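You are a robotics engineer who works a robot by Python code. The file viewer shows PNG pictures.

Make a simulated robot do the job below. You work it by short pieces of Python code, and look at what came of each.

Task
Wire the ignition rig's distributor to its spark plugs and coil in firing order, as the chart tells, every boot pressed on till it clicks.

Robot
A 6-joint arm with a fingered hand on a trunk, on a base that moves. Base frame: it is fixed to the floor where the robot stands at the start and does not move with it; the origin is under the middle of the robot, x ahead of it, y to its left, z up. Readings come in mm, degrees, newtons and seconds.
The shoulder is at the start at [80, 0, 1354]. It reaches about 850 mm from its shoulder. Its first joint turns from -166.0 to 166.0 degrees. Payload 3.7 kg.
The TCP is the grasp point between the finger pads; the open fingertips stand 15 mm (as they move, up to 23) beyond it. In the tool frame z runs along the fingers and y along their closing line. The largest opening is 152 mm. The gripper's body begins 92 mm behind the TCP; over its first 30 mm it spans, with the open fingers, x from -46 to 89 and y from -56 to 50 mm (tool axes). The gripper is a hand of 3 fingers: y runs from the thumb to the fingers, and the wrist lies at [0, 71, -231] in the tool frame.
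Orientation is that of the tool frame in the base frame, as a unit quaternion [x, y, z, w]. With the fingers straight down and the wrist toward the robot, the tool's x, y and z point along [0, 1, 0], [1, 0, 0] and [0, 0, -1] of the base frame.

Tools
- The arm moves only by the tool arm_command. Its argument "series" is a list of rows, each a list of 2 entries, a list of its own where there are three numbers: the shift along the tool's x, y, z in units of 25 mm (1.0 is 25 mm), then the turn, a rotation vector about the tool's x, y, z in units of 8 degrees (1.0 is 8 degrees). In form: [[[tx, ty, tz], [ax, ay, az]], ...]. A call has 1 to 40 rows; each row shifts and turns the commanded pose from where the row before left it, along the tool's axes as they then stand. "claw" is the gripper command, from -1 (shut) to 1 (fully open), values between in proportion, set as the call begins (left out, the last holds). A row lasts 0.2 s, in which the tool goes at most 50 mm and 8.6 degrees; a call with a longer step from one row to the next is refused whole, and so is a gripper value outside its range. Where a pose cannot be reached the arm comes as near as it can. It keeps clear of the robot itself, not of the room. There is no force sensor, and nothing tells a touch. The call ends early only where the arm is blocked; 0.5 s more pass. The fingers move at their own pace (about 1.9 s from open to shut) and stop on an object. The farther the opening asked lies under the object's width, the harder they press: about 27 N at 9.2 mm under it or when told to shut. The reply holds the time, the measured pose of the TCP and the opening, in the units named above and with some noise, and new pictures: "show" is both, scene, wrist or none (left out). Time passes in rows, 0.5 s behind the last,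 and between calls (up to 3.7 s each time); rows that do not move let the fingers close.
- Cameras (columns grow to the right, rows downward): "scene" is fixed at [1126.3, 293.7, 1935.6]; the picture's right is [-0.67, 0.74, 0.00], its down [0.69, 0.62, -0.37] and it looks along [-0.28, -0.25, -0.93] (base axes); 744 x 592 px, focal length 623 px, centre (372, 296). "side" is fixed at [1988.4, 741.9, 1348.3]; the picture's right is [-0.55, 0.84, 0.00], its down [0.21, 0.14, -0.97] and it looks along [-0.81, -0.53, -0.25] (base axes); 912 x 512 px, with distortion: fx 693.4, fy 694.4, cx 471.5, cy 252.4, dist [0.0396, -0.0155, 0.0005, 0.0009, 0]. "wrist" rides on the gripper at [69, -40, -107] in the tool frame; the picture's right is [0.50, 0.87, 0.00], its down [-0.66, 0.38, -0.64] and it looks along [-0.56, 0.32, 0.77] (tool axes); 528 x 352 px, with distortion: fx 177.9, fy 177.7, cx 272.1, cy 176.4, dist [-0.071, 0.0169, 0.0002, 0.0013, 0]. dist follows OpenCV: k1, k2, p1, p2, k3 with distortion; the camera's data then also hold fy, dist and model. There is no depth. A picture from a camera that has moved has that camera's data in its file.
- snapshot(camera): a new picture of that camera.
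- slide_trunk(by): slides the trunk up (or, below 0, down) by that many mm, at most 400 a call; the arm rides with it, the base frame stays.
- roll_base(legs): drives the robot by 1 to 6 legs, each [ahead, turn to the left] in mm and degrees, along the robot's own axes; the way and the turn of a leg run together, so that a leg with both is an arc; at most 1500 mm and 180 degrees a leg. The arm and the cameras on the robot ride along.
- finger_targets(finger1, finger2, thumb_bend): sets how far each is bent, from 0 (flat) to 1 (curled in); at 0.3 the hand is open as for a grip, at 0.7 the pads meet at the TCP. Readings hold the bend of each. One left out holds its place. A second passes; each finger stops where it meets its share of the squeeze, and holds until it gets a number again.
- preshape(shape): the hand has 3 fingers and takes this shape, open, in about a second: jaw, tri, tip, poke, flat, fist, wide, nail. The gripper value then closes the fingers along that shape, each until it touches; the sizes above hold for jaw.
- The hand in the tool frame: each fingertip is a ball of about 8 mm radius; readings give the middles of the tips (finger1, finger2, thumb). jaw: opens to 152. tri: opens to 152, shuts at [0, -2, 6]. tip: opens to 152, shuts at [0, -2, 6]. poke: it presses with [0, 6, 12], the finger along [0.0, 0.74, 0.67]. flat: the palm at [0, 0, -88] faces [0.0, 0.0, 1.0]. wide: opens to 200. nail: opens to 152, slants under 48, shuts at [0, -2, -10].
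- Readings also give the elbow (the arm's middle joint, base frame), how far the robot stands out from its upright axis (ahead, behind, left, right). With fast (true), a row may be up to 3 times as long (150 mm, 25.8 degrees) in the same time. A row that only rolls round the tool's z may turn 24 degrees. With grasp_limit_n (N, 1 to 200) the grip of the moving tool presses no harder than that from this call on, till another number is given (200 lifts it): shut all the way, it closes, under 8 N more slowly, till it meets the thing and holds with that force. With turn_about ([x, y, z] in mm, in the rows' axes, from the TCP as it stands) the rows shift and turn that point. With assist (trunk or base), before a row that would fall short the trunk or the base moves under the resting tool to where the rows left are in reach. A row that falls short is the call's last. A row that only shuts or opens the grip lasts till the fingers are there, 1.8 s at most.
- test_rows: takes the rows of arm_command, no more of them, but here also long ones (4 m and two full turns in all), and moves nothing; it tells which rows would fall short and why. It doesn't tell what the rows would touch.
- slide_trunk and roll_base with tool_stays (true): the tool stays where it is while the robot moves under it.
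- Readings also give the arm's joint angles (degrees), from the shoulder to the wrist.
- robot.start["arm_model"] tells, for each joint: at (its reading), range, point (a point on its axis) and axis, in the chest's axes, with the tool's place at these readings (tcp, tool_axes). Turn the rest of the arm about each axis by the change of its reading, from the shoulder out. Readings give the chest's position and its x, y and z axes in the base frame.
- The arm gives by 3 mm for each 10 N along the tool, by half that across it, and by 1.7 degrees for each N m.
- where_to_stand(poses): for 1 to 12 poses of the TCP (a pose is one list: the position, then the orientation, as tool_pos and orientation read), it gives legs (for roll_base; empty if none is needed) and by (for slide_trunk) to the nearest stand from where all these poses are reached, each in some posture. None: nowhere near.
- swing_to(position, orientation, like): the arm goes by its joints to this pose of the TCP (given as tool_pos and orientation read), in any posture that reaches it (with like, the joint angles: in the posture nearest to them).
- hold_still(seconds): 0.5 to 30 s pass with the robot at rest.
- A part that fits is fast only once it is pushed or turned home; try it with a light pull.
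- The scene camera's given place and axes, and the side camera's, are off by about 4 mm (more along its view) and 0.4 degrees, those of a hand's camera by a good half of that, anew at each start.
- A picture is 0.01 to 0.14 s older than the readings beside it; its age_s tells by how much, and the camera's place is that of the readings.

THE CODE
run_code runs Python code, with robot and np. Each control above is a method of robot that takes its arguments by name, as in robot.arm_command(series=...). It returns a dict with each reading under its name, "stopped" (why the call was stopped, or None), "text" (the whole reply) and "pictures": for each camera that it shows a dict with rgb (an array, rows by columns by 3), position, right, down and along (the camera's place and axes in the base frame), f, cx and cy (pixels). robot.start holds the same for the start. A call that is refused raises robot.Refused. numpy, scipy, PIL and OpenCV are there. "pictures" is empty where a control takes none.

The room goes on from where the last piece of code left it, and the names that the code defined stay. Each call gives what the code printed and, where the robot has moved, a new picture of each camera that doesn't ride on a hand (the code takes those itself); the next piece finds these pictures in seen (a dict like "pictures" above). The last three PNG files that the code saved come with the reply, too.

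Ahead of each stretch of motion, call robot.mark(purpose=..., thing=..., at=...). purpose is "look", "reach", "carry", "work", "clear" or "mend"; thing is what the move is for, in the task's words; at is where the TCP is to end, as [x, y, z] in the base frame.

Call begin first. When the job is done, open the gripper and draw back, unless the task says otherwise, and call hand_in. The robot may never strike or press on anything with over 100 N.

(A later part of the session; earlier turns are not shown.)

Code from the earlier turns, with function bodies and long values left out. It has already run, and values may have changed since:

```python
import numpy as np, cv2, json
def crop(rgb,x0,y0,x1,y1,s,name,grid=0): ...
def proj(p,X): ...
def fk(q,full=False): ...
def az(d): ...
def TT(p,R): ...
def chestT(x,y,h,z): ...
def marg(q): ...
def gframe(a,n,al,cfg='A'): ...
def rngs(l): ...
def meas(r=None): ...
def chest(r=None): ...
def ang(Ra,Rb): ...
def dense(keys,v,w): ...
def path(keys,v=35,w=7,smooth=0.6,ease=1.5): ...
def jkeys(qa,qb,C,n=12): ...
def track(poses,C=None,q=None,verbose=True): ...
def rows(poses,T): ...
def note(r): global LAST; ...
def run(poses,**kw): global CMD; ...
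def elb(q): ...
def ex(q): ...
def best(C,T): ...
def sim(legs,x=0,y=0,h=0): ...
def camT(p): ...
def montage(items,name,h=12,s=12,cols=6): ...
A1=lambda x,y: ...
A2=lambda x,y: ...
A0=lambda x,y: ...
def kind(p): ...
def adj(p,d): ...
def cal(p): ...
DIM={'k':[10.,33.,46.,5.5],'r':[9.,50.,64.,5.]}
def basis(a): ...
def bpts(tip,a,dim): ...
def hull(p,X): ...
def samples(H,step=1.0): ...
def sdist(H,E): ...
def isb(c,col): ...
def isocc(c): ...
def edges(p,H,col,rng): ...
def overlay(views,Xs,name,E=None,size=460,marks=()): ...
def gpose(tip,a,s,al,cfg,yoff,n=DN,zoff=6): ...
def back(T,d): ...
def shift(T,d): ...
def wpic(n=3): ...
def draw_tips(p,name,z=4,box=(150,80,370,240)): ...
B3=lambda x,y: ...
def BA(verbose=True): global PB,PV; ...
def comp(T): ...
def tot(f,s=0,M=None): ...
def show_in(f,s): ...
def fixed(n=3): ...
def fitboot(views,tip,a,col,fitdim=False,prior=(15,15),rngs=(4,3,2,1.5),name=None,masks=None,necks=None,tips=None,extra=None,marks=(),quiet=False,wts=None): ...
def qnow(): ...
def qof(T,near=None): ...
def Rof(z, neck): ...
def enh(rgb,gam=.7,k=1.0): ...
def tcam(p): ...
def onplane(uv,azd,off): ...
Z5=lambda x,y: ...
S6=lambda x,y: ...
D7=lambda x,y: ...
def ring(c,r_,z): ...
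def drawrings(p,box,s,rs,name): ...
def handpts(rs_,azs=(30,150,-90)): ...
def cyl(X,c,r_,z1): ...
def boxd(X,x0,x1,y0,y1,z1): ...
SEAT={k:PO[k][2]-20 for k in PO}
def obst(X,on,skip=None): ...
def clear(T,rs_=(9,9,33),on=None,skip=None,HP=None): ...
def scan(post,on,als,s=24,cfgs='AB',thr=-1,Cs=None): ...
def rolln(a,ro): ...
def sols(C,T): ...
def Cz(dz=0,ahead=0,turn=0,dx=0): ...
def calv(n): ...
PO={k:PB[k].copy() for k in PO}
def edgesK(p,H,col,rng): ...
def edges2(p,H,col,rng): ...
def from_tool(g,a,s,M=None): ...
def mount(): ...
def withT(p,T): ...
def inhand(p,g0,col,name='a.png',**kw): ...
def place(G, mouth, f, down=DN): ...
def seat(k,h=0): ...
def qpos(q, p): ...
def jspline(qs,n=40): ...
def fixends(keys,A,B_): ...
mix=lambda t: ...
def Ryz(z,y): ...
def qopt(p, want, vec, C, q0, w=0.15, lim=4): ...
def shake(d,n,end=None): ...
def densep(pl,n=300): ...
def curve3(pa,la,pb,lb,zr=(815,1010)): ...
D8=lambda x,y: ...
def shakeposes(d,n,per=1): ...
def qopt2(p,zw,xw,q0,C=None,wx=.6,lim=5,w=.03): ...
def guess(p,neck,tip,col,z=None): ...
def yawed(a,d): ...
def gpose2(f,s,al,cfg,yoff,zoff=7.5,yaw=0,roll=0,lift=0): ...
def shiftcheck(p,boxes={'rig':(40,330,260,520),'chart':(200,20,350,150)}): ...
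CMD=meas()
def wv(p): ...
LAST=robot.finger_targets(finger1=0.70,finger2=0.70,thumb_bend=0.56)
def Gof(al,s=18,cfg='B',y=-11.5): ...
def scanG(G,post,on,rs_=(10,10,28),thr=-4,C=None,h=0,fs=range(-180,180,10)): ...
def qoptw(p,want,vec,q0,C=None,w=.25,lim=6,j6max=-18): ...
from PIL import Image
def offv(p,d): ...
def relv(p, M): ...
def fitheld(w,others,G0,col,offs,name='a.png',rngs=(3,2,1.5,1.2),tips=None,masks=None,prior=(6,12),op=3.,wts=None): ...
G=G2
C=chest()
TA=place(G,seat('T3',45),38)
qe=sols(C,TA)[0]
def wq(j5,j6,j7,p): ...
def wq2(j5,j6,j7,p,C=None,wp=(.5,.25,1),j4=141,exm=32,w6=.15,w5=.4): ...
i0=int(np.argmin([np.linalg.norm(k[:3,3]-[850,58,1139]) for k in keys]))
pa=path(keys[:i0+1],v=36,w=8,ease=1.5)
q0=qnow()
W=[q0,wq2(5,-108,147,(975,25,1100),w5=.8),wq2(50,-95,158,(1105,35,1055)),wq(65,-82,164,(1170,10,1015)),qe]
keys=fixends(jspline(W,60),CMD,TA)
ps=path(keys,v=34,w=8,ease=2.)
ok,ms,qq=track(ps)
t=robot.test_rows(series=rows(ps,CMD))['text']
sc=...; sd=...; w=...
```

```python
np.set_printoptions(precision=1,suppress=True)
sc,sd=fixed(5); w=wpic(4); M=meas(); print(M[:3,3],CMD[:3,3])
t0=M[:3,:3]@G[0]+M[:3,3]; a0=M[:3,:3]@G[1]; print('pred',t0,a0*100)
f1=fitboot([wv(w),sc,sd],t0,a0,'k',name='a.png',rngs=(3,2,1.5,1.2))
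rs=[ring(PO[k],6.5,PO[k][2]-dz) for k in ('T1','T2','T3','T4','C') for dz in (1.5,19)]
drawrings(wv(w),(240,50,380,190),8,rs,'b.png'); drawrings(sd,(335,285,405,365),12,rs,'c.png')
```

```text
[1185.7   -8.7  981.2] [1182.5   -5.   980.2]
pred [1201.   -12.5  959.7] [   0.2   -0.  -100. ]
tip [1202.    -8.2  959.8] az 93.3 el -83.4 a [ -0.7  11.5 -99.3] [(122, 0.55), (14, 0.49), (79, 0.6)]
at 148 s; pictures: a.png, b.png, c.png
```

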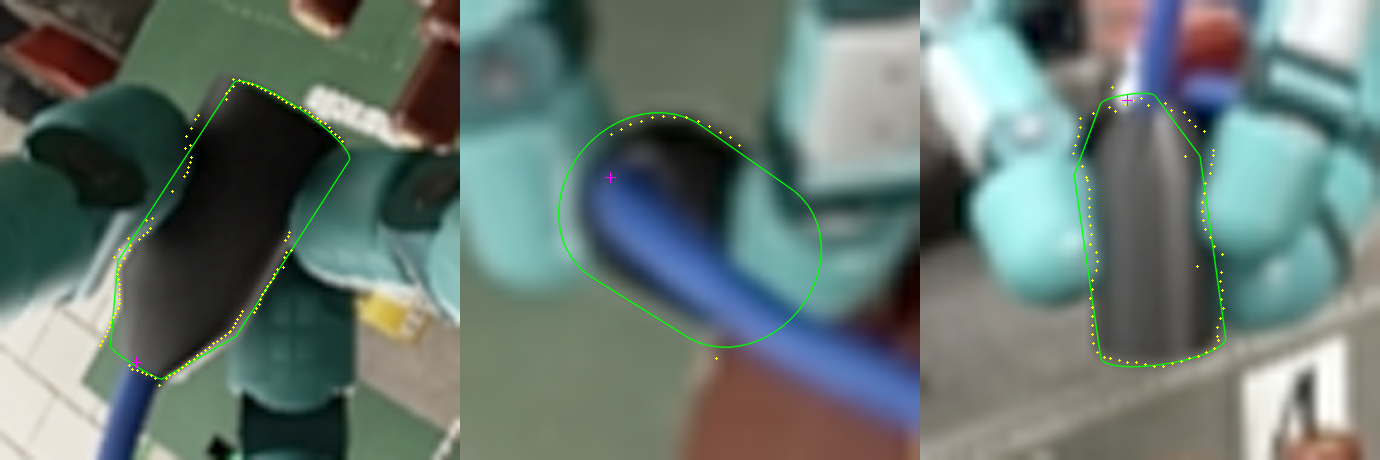

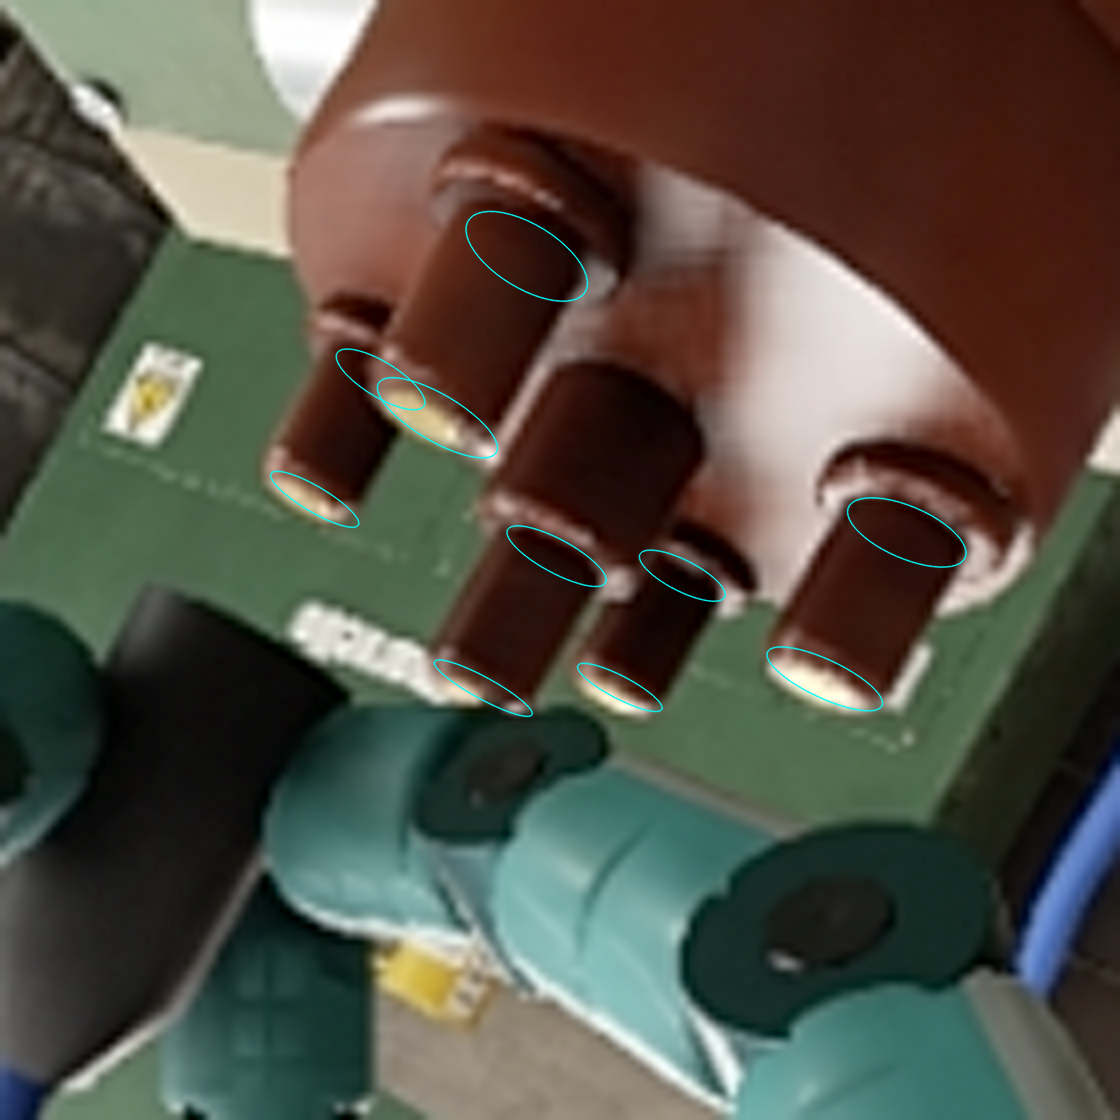

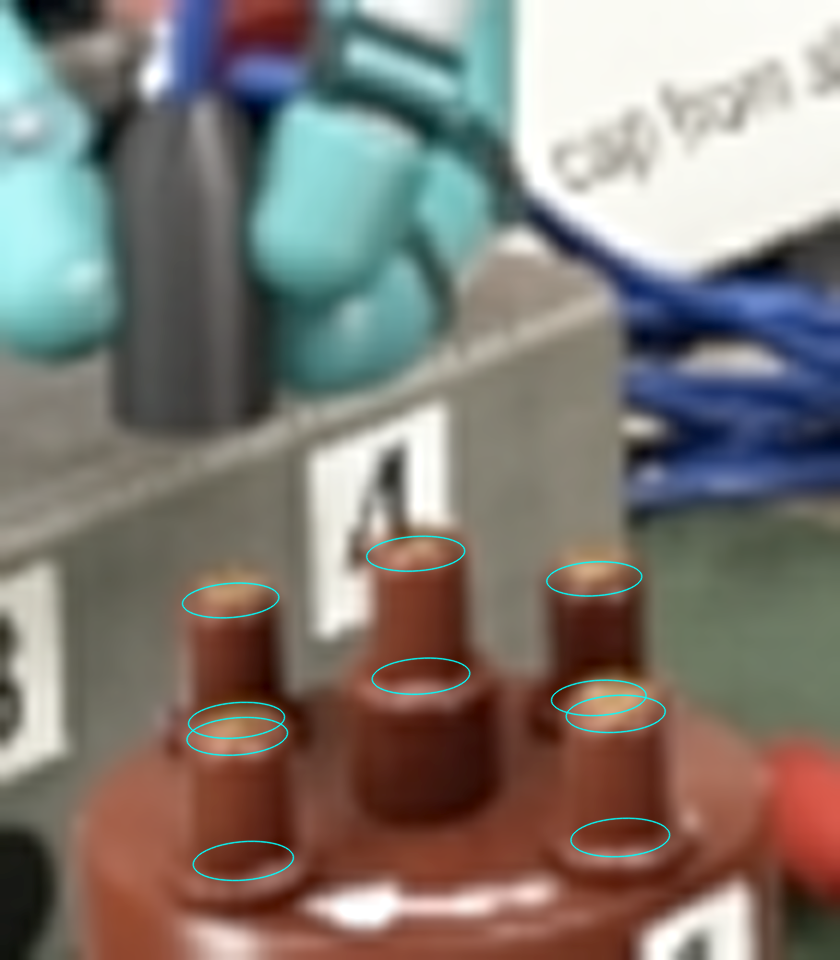

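```python
def showboot(views,t,a,col,name='a.png',size=620):
    overlay(views,[bpts(t,a,DIM[col])],name,None,size=size,marks=[t,t-a*DIM[col][2]])
showboot([wv(w),sc,sd],t0,a0,'k')
print(proj(sd,t0),proj(sd,t0-a0*46.1),proj(sc,t0-a0*46.1))
# repeat readings
for i in range(4):
    r=robot.snapshot(camera='wrist'); print(r.get('tool_pos'), r.get('joint angles'))
print(r.keys())
```

```text
[349.9 318.6] [348.5 291.6] [184.9 430.7]
None None
None None
None None
None None
dict_keys(['stopped', 'text', 'taken', 'pictures'])
at 148 s; pictures: a.png
```

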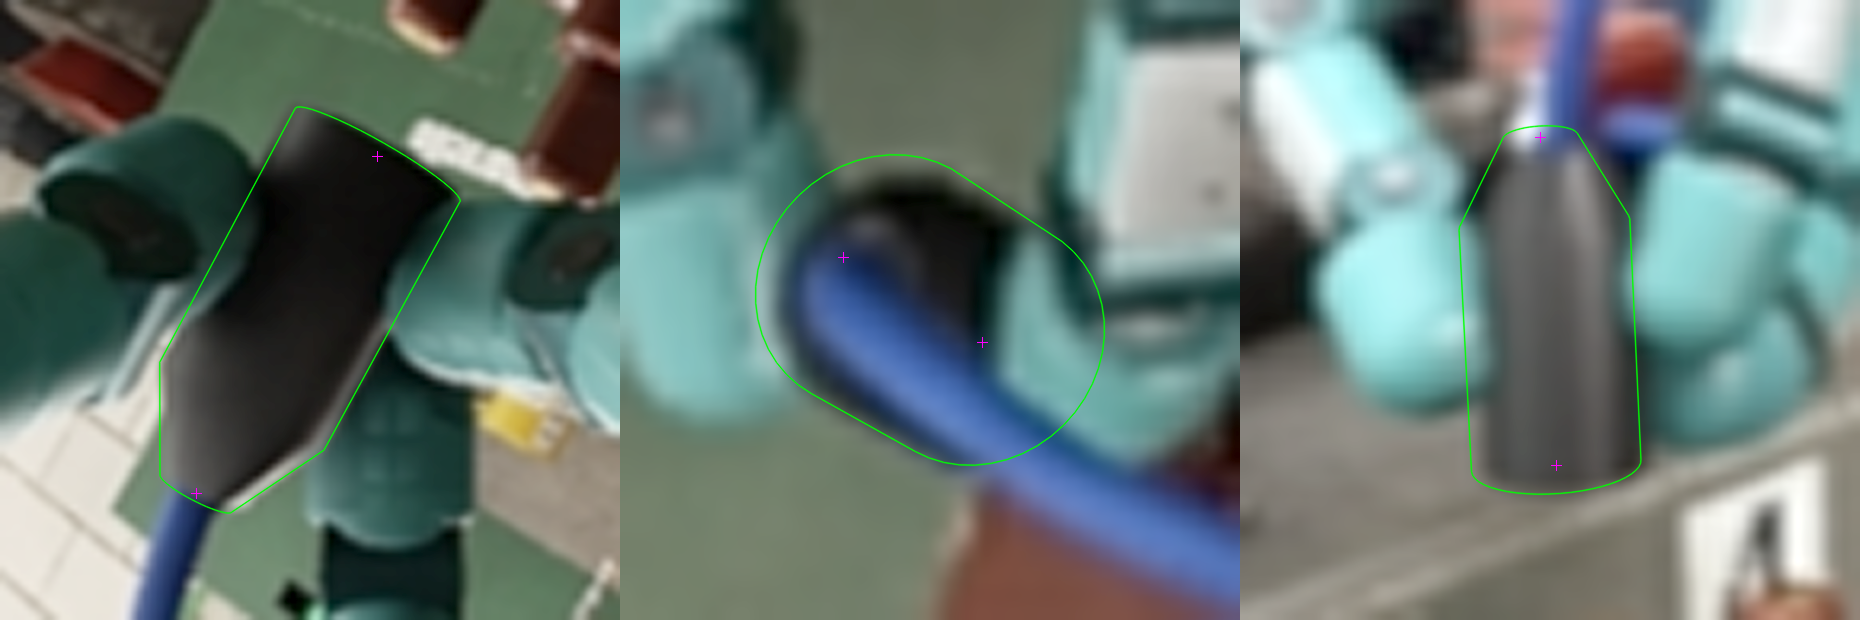

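```python
TB=shift(CMD,[-3.4,2.5,936.8-959.7])
print(clear(shift(TB,[3.2,-3.7,1]),(9,9,27),skip='T3'))
X=handpts((9,9,27)); 
for dz in (0,-12,-24):
    T=shift(TB,[3.2,-3.7,1+dz]); P_=X[:,:3]@T[:3,:3].T+T[:3,3]; D=obst(P_,set(),'T3')
    print(dz,{n:min((round(float((D[k]-X[:,3])[X[:,4]==i].min()),1),k) for k in D) for i,n in enumerate(['f1','f2','th','palm','wrist','cam'])})
robot.mark(purpose="carry",thing="black boot onto tower 3",at=TB[:3,3].round().tolist())
r=run(path([CMD,TB],v=12,ease=1))
sc,sd=fixed(4); w=wpic(4); M=meas(); t0=M[:3,:3]@G[0]+M[:3,3]; a0=M[:3,:3]@G[1]; print(t0,a0*100,PO['T3'])
def showon(views,t,a,col,post,name='a.png',size=620):
    c=PO[post]; r_=6.5 if post[0]!='p' else 5.7; top=c[2]-(1.5 if post[0]!='p' else 6)
    overlay(views,[bpts(t,a,DIM[col]),np.vstack([ring(c,r_,top),ring(c,r_,SEAT[post])])],name,None,size=size,marks=[t,t-a*DIM[col][2],c])
showon([wv(w),sc,sd],t0,a0,'k','T3')
crop(w['rgb'],240,90,320,170,12,'b.png',10); crop(sd['rgb'],330,300,380,350,18,'c.png',10)
```

```text
(16.3, 'C', 'f2')
0 {'f1': (19.5, 'C'), 'f2': (16.3, 'C'), 'th': (36.7, 'C'), 'palm': (52.7, 'p4'), 'wrist': (75.9, 'p4'), 'cam': (17.3, 'p4')}
-12 {'f1': (10.4, 'cap'), 'f2': (11.9, 'C'), 'th': (25.8, 'cap'), 'palm': (44.7, 'p4'), 'wrist': (66.4, 'p4'), 'cam': (15.1, 'p4hex')}
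-24 {'f1': (-0.8, 'cap'), 'f2': (11.0, 'ped'), 'th': (13.8, 'cap'), 'palm': (37.8, 'p4'), 'wrist': (57.5, 'p4'), 'cam': (4.4, 'block')}
t 149.3 pos [1180.7, -6.7, 957.1] dev [ 1.6 -4.2 -0.2] ang [-0.3 -0.  -0.1] q [-7.6, 38.0, 0.0, 51.6, 69.1, -77.0, 161.3] stopped None
[1196.   -10.7  935.6] [   0.1   -0.5 -100. ] [1197.8   -8.8  933.4]
at 149 s; pictures: scene, side, a.png, b.png, c.png
```

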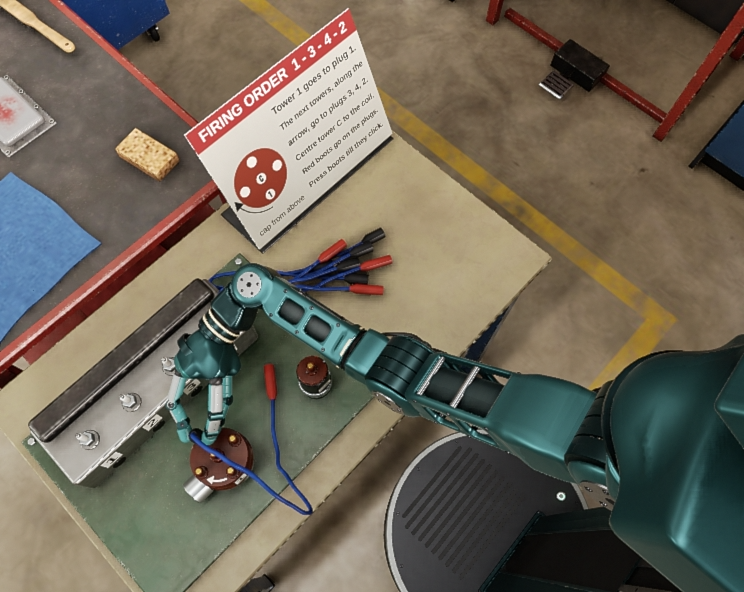

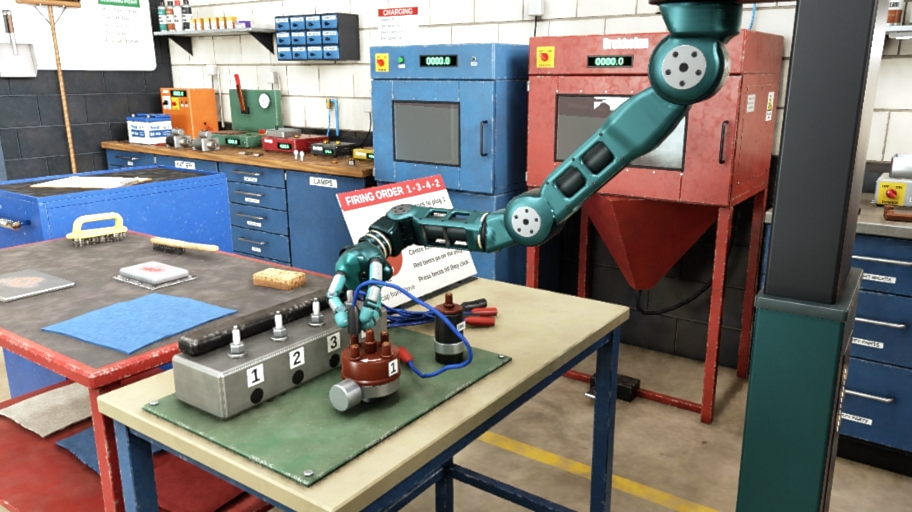

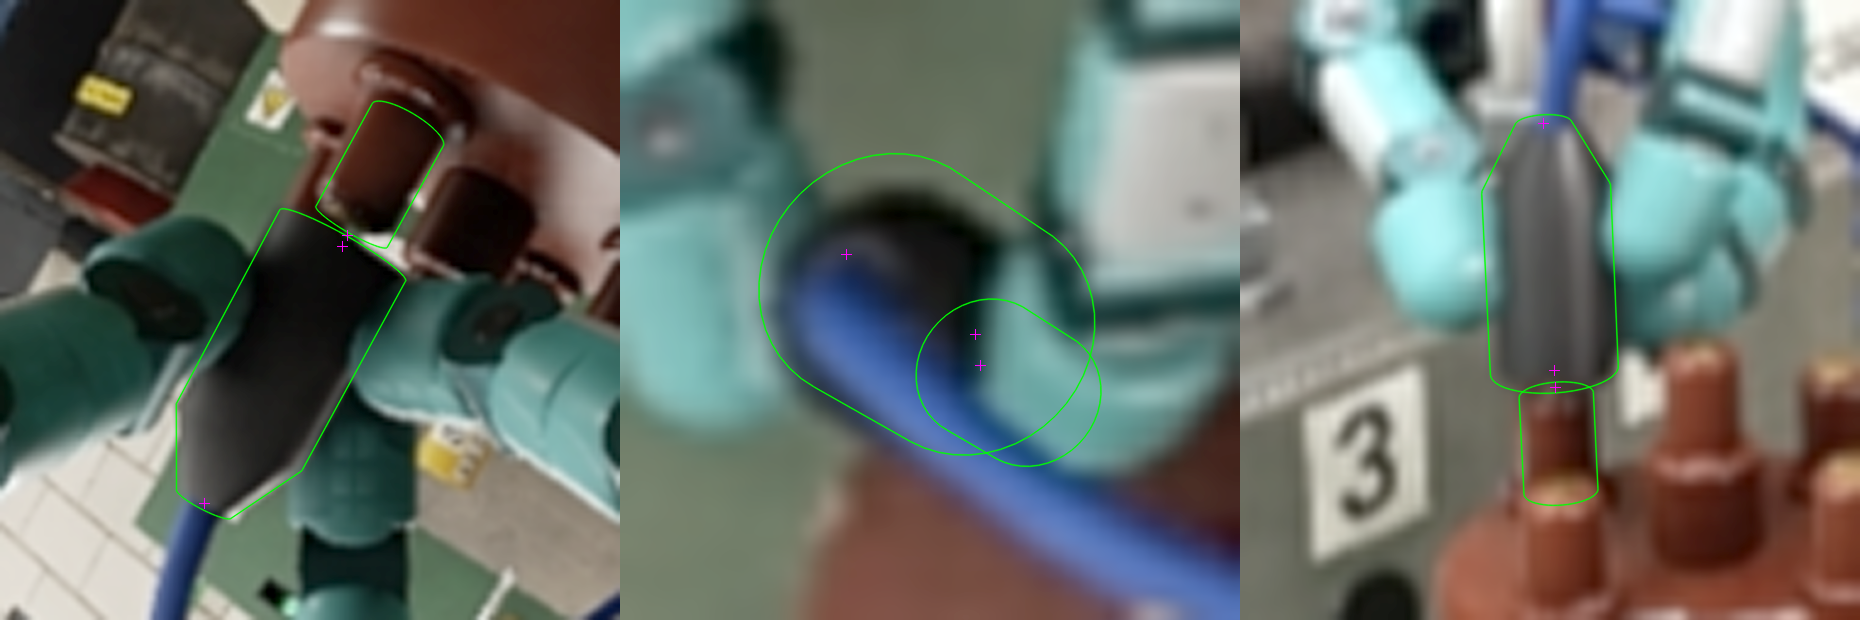

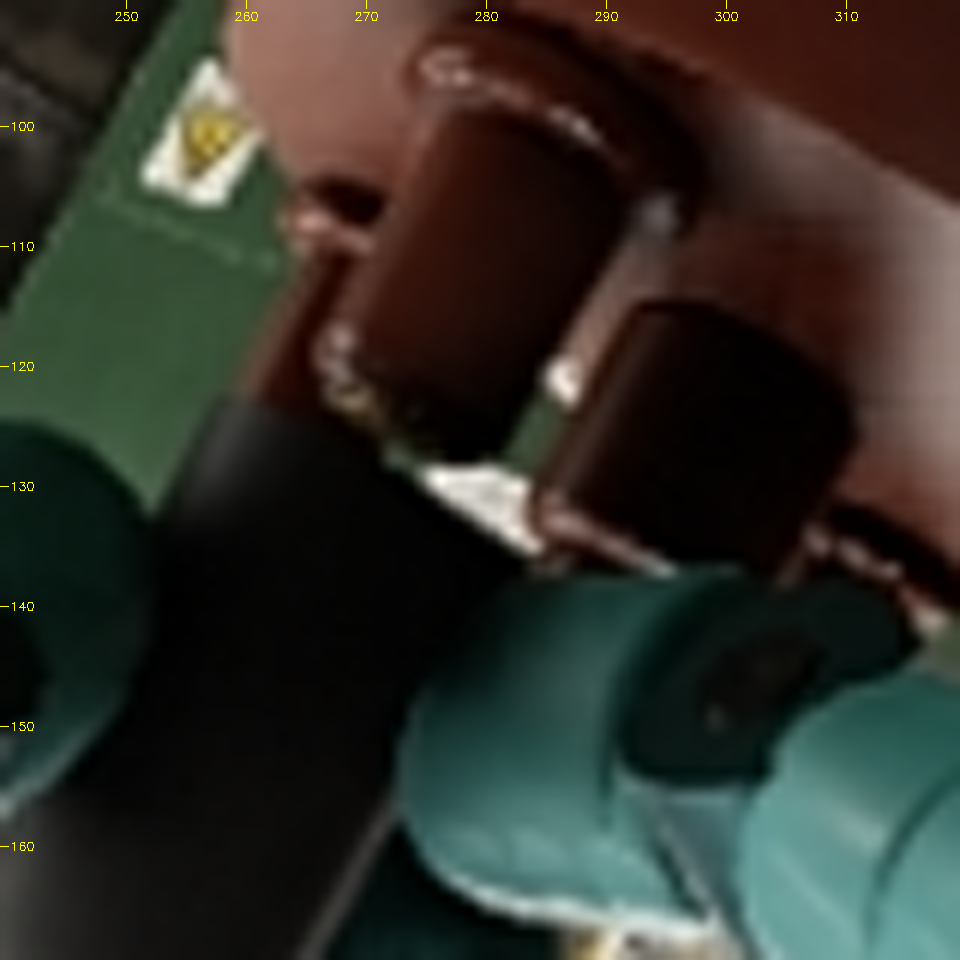

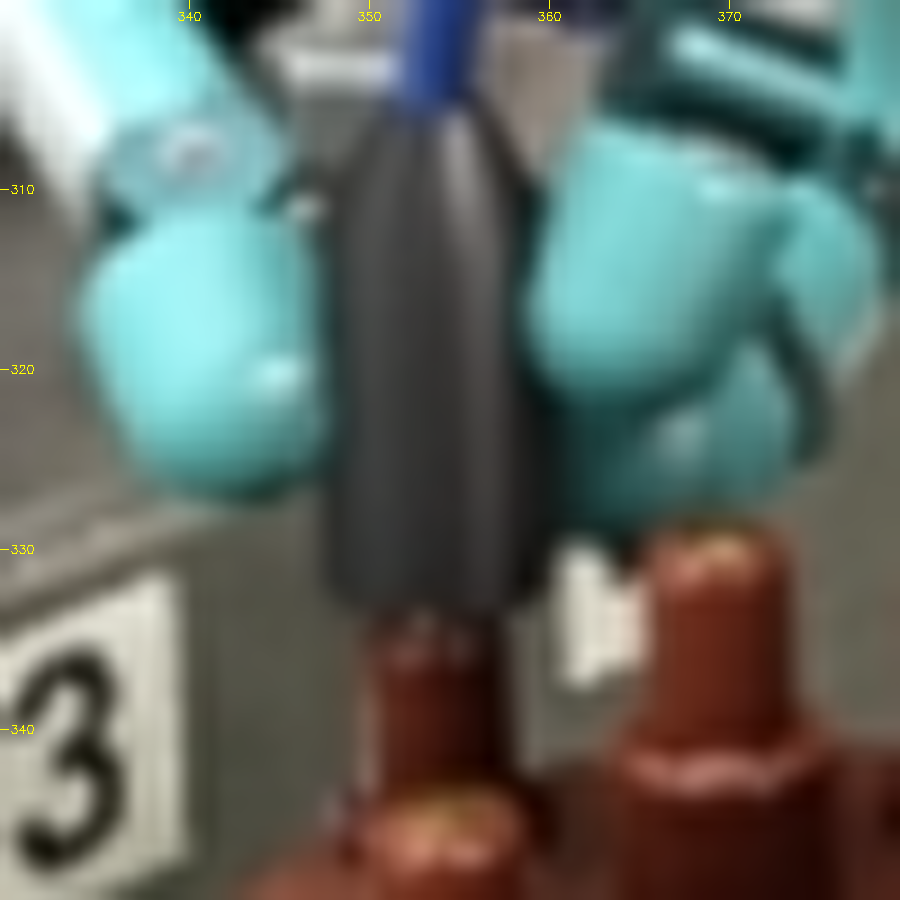

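```python
def look(post,col,z=(240,90,320,170),n=3):
    global sc,sd,w,t0,a0
    sc,sd=fixed(n); w=wpic(n); M=meas(); t0=M[:3,:3]@G[0]+M[:3,3]; a0=M[:3,:3]@G[1]
    print('mouth-seat',t0-seat(post),'axis',a0*100,'tips',LAST['fingertips'])
    showon([wv(w),sc,sd],t0,a0,col,post)
    c=proj(wv(w),t0).astype(int); crop(w['rgb'],max(0,c[0]-45),max(0,c[1]-45),c[0]+45,c[1]+45,10,'b.png',10)
    c=proj(sd,t0).astype(int); crop(sd['rgb'],c[0]-28,c[1]-38,c[0]+28,c[1]+18,16,'c.png',10)
robot.mark(purpose="work",thing="press the black boot onto tower 3",at=shift(CMD,[0,0,-24])[:3,3].round().tolist())
r=run([shift(CMD,[.5,.5,-2]),shift(CMD,[.5,.5,-7]),shift(CMD,[.5,.5,-12])])
look('T3','k')
```

```text
t 150.2 pos [1181.3, -5.0, 947.1] dev [ 1.7 -3.   1.8] ang [-0.3 -0.  -0. ] q [-7.7, 38.7, 0.0, 47.6, 70.0, -75.9, 158.1] stopped None
mouth-seat [-1.2 -0.1 12. ] axis [   0.1   -0.5 -100. ] tips [[7.3, 3.4, 5.5], [-7.9, 4.5, 7.5], [1.3, -27.1, 10.5]]
at 150 s; pictures: scene, side, a.png, b.png, c.png
```

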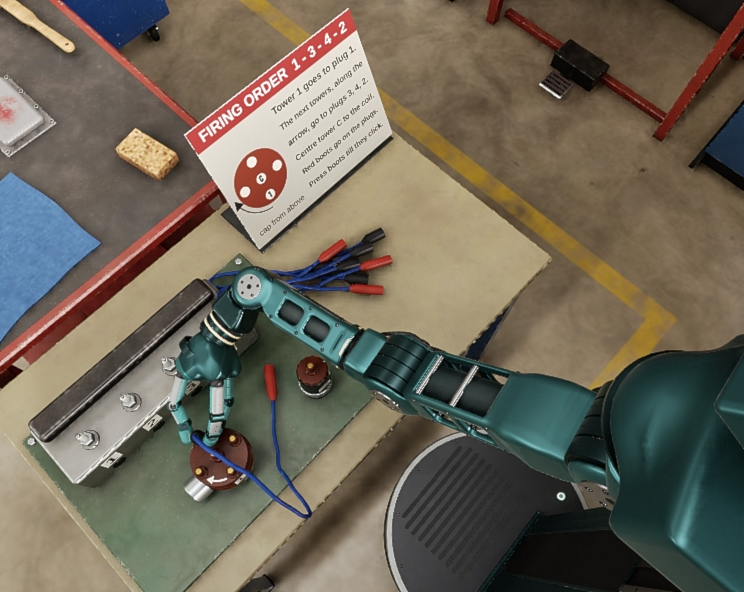

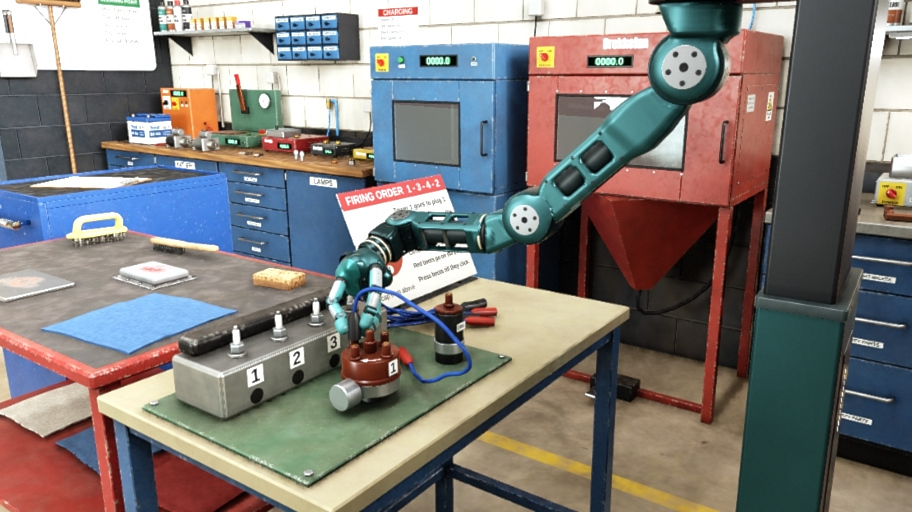

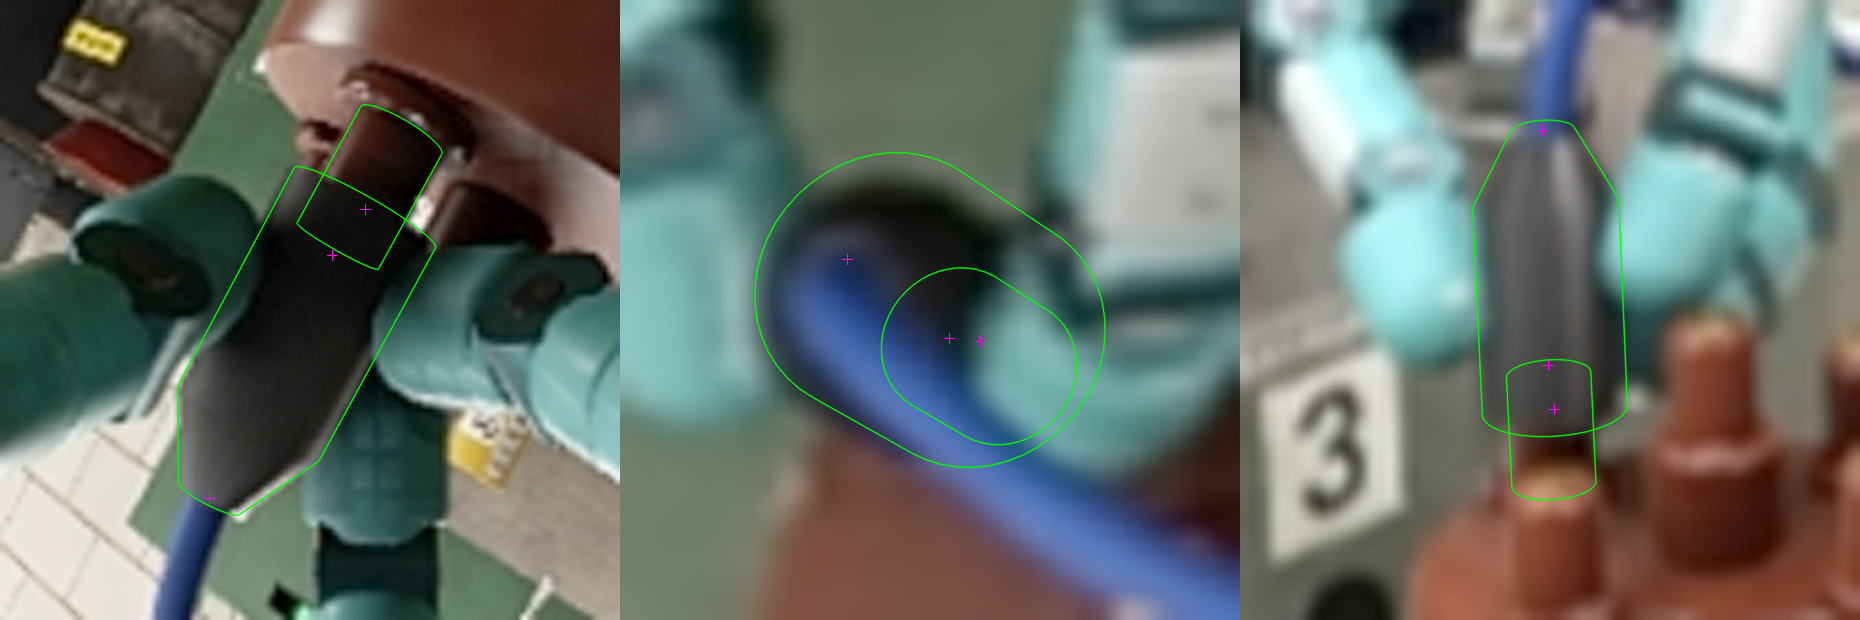

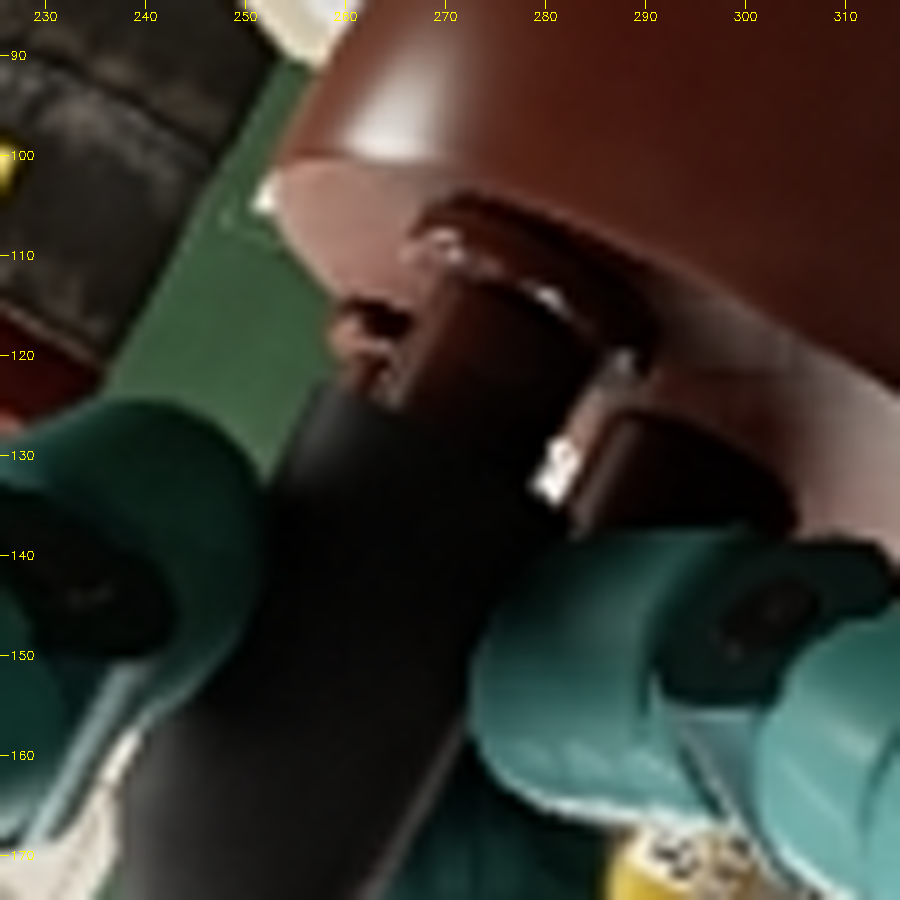

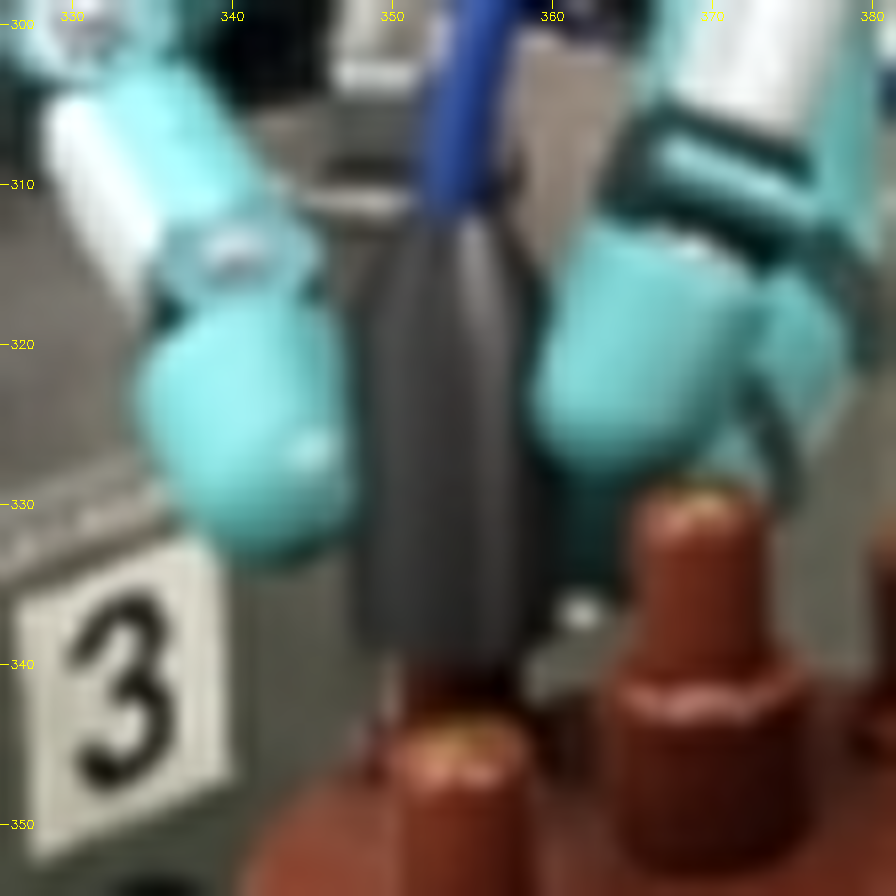

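```python
r=run([shift(CMD,[0,0,-4]),shift(CMD,[0,0,-8]),shift(CMD,[0,0,-11]),shift(CMD,[0,0,-14])])
look('T3','k')
```

```text
t 151.2 pos [1180.3, -4.6, 938.5] dev [ 0.7 -2.6  7.2] ang [-0.2 -0.7 -0.2] q [-7.5, 39.6, 0.0, 43.5, 71.3, -74.9, 155.0] stopped None
mouth-seat [-1.9  0.2  3.6] axis [   1.3   -0.4 -100. ] tips [[7.3, 3.4, 5.5], [-7.5, 5.0, 6.1], [1.3, -27.1, 10.5]]
at 152 s; pictures: scene, side, a.png, b.png, c.png
```

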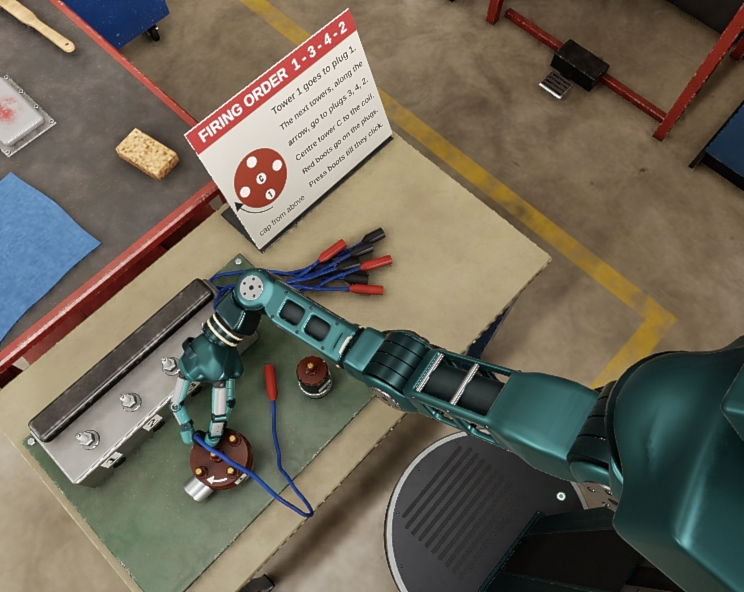

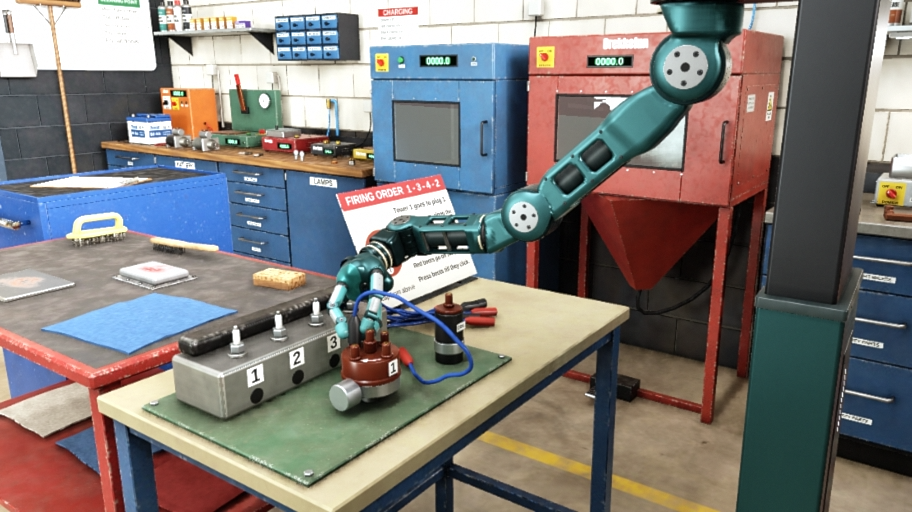

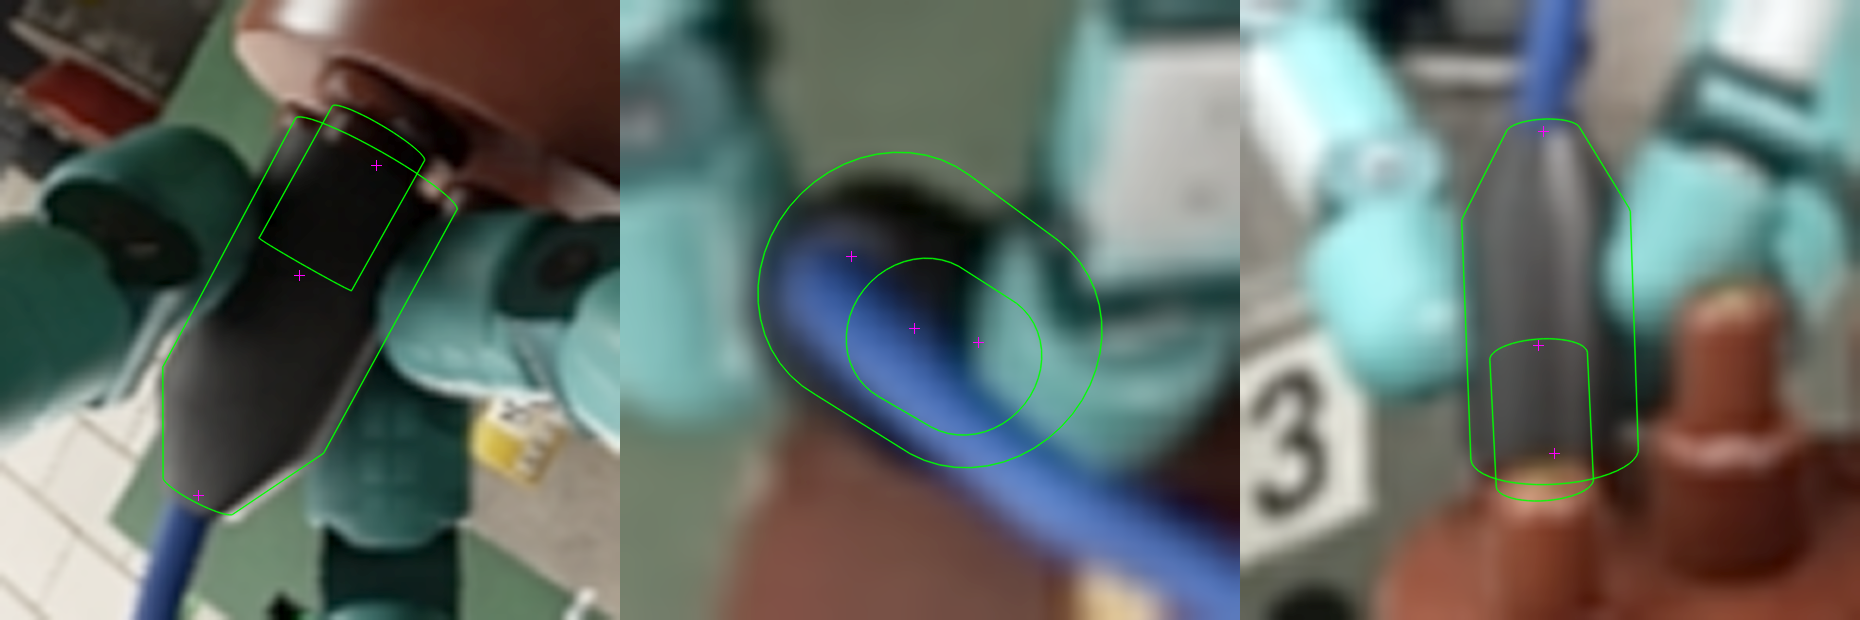

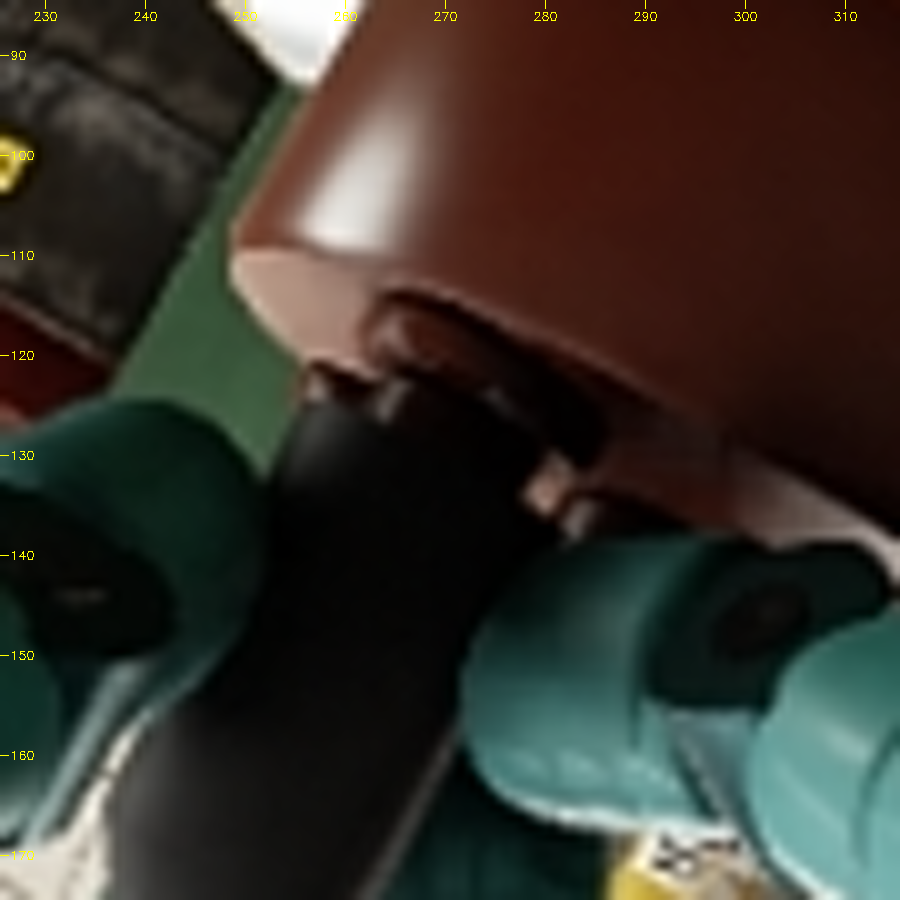

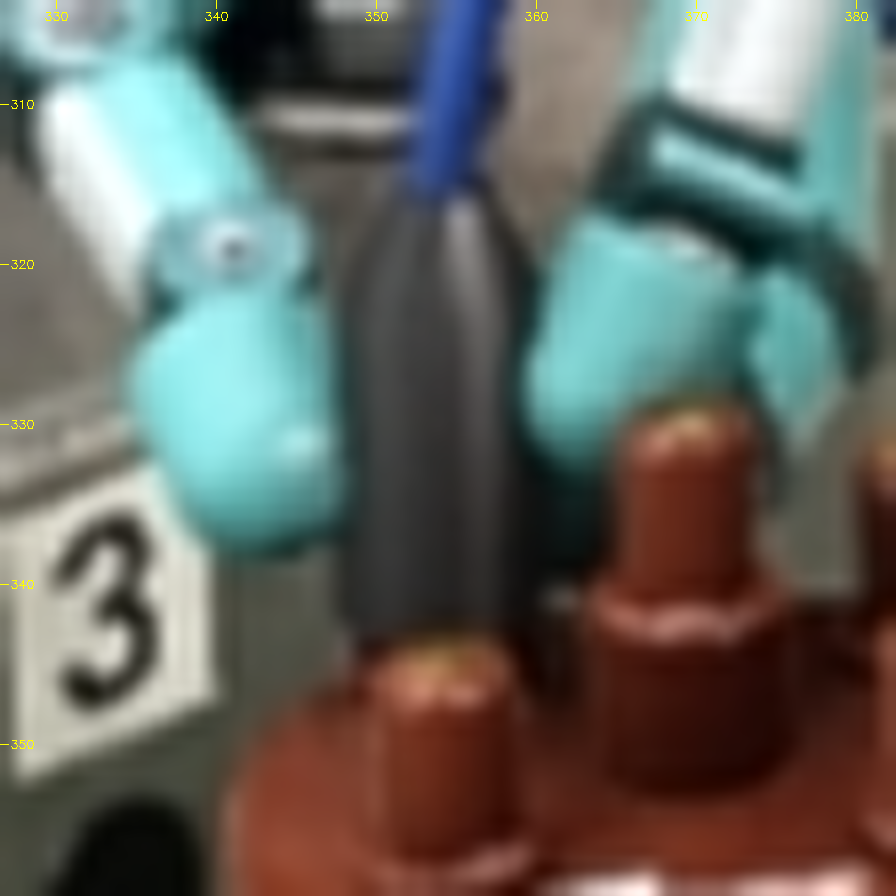

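```python
def shiftpx(p1,p2,box):
    g=lambda p:np.sqrt(p['rgb'].astype(np.float32).mean(2)); A,B_=g(p1),g(p2); x0,y0,x1,y1=box; m=14
    X0,Y0=max(0,x0-m),max(0,y0-m); R_=cv2.matchTemplate(B_[Y0:y1+m,X0:x1+m],A[y0:y1,x0:x1],cv2.TM_CCOEFF_NORMED); j,i=np.unravel_index(R_.argmax(),R_.shape)
    def sub(a,b,c): return .5*(a-c)/(a-2*b+c)
    try: d=np.array([i+sub(*R_[j,i-1:i+2]),j+sub(*R_[j-1:j+2,i])])
    except Exception: d=np.array([i,j],float)
    return np.round(d+[X0-x0,Y0-y0],2).tolist(),round(float(R_.max()),2)
w_prev=w; sd_prev=sd
r=run([shift(CMD,[0,0,-1.5]),shift(CMD,[0,0,-3])])
look('T3','k')
print('cap',shiftpx(w_prev,w,(246,96,280,118)),'boot',shiftpx(w_prev,w,(232,168,262,190)),'side',shiftpx(sd_prev,sd,(334,310,362,330)))
```

```text
t 152.4 pos [1182.1, -6.8, 934.1] dev [ 2.5 -4.8  5.8] ang [-0.2 -0.7 -0.2] q [-7.5, 40.2, 0.0, 41.5, 71.7, -74.3, 153.6] stopped None
mouth-seat [-0.1 -2.  -0.8] axis [   1.3   -0.4 -100. ] tips [[9.2, 5.5, 6.8], [-9.7, 4.9, 6.6], [-0.4, -25.7, 10.7]]
cap ([-1.75, 6.6], 0.94) boot ([0.4, 1.33], 0.98) side ([-0.19, 2.89], 0.96)
at 152 s; pictures: scene, side, a.png, b.png, c.png
```

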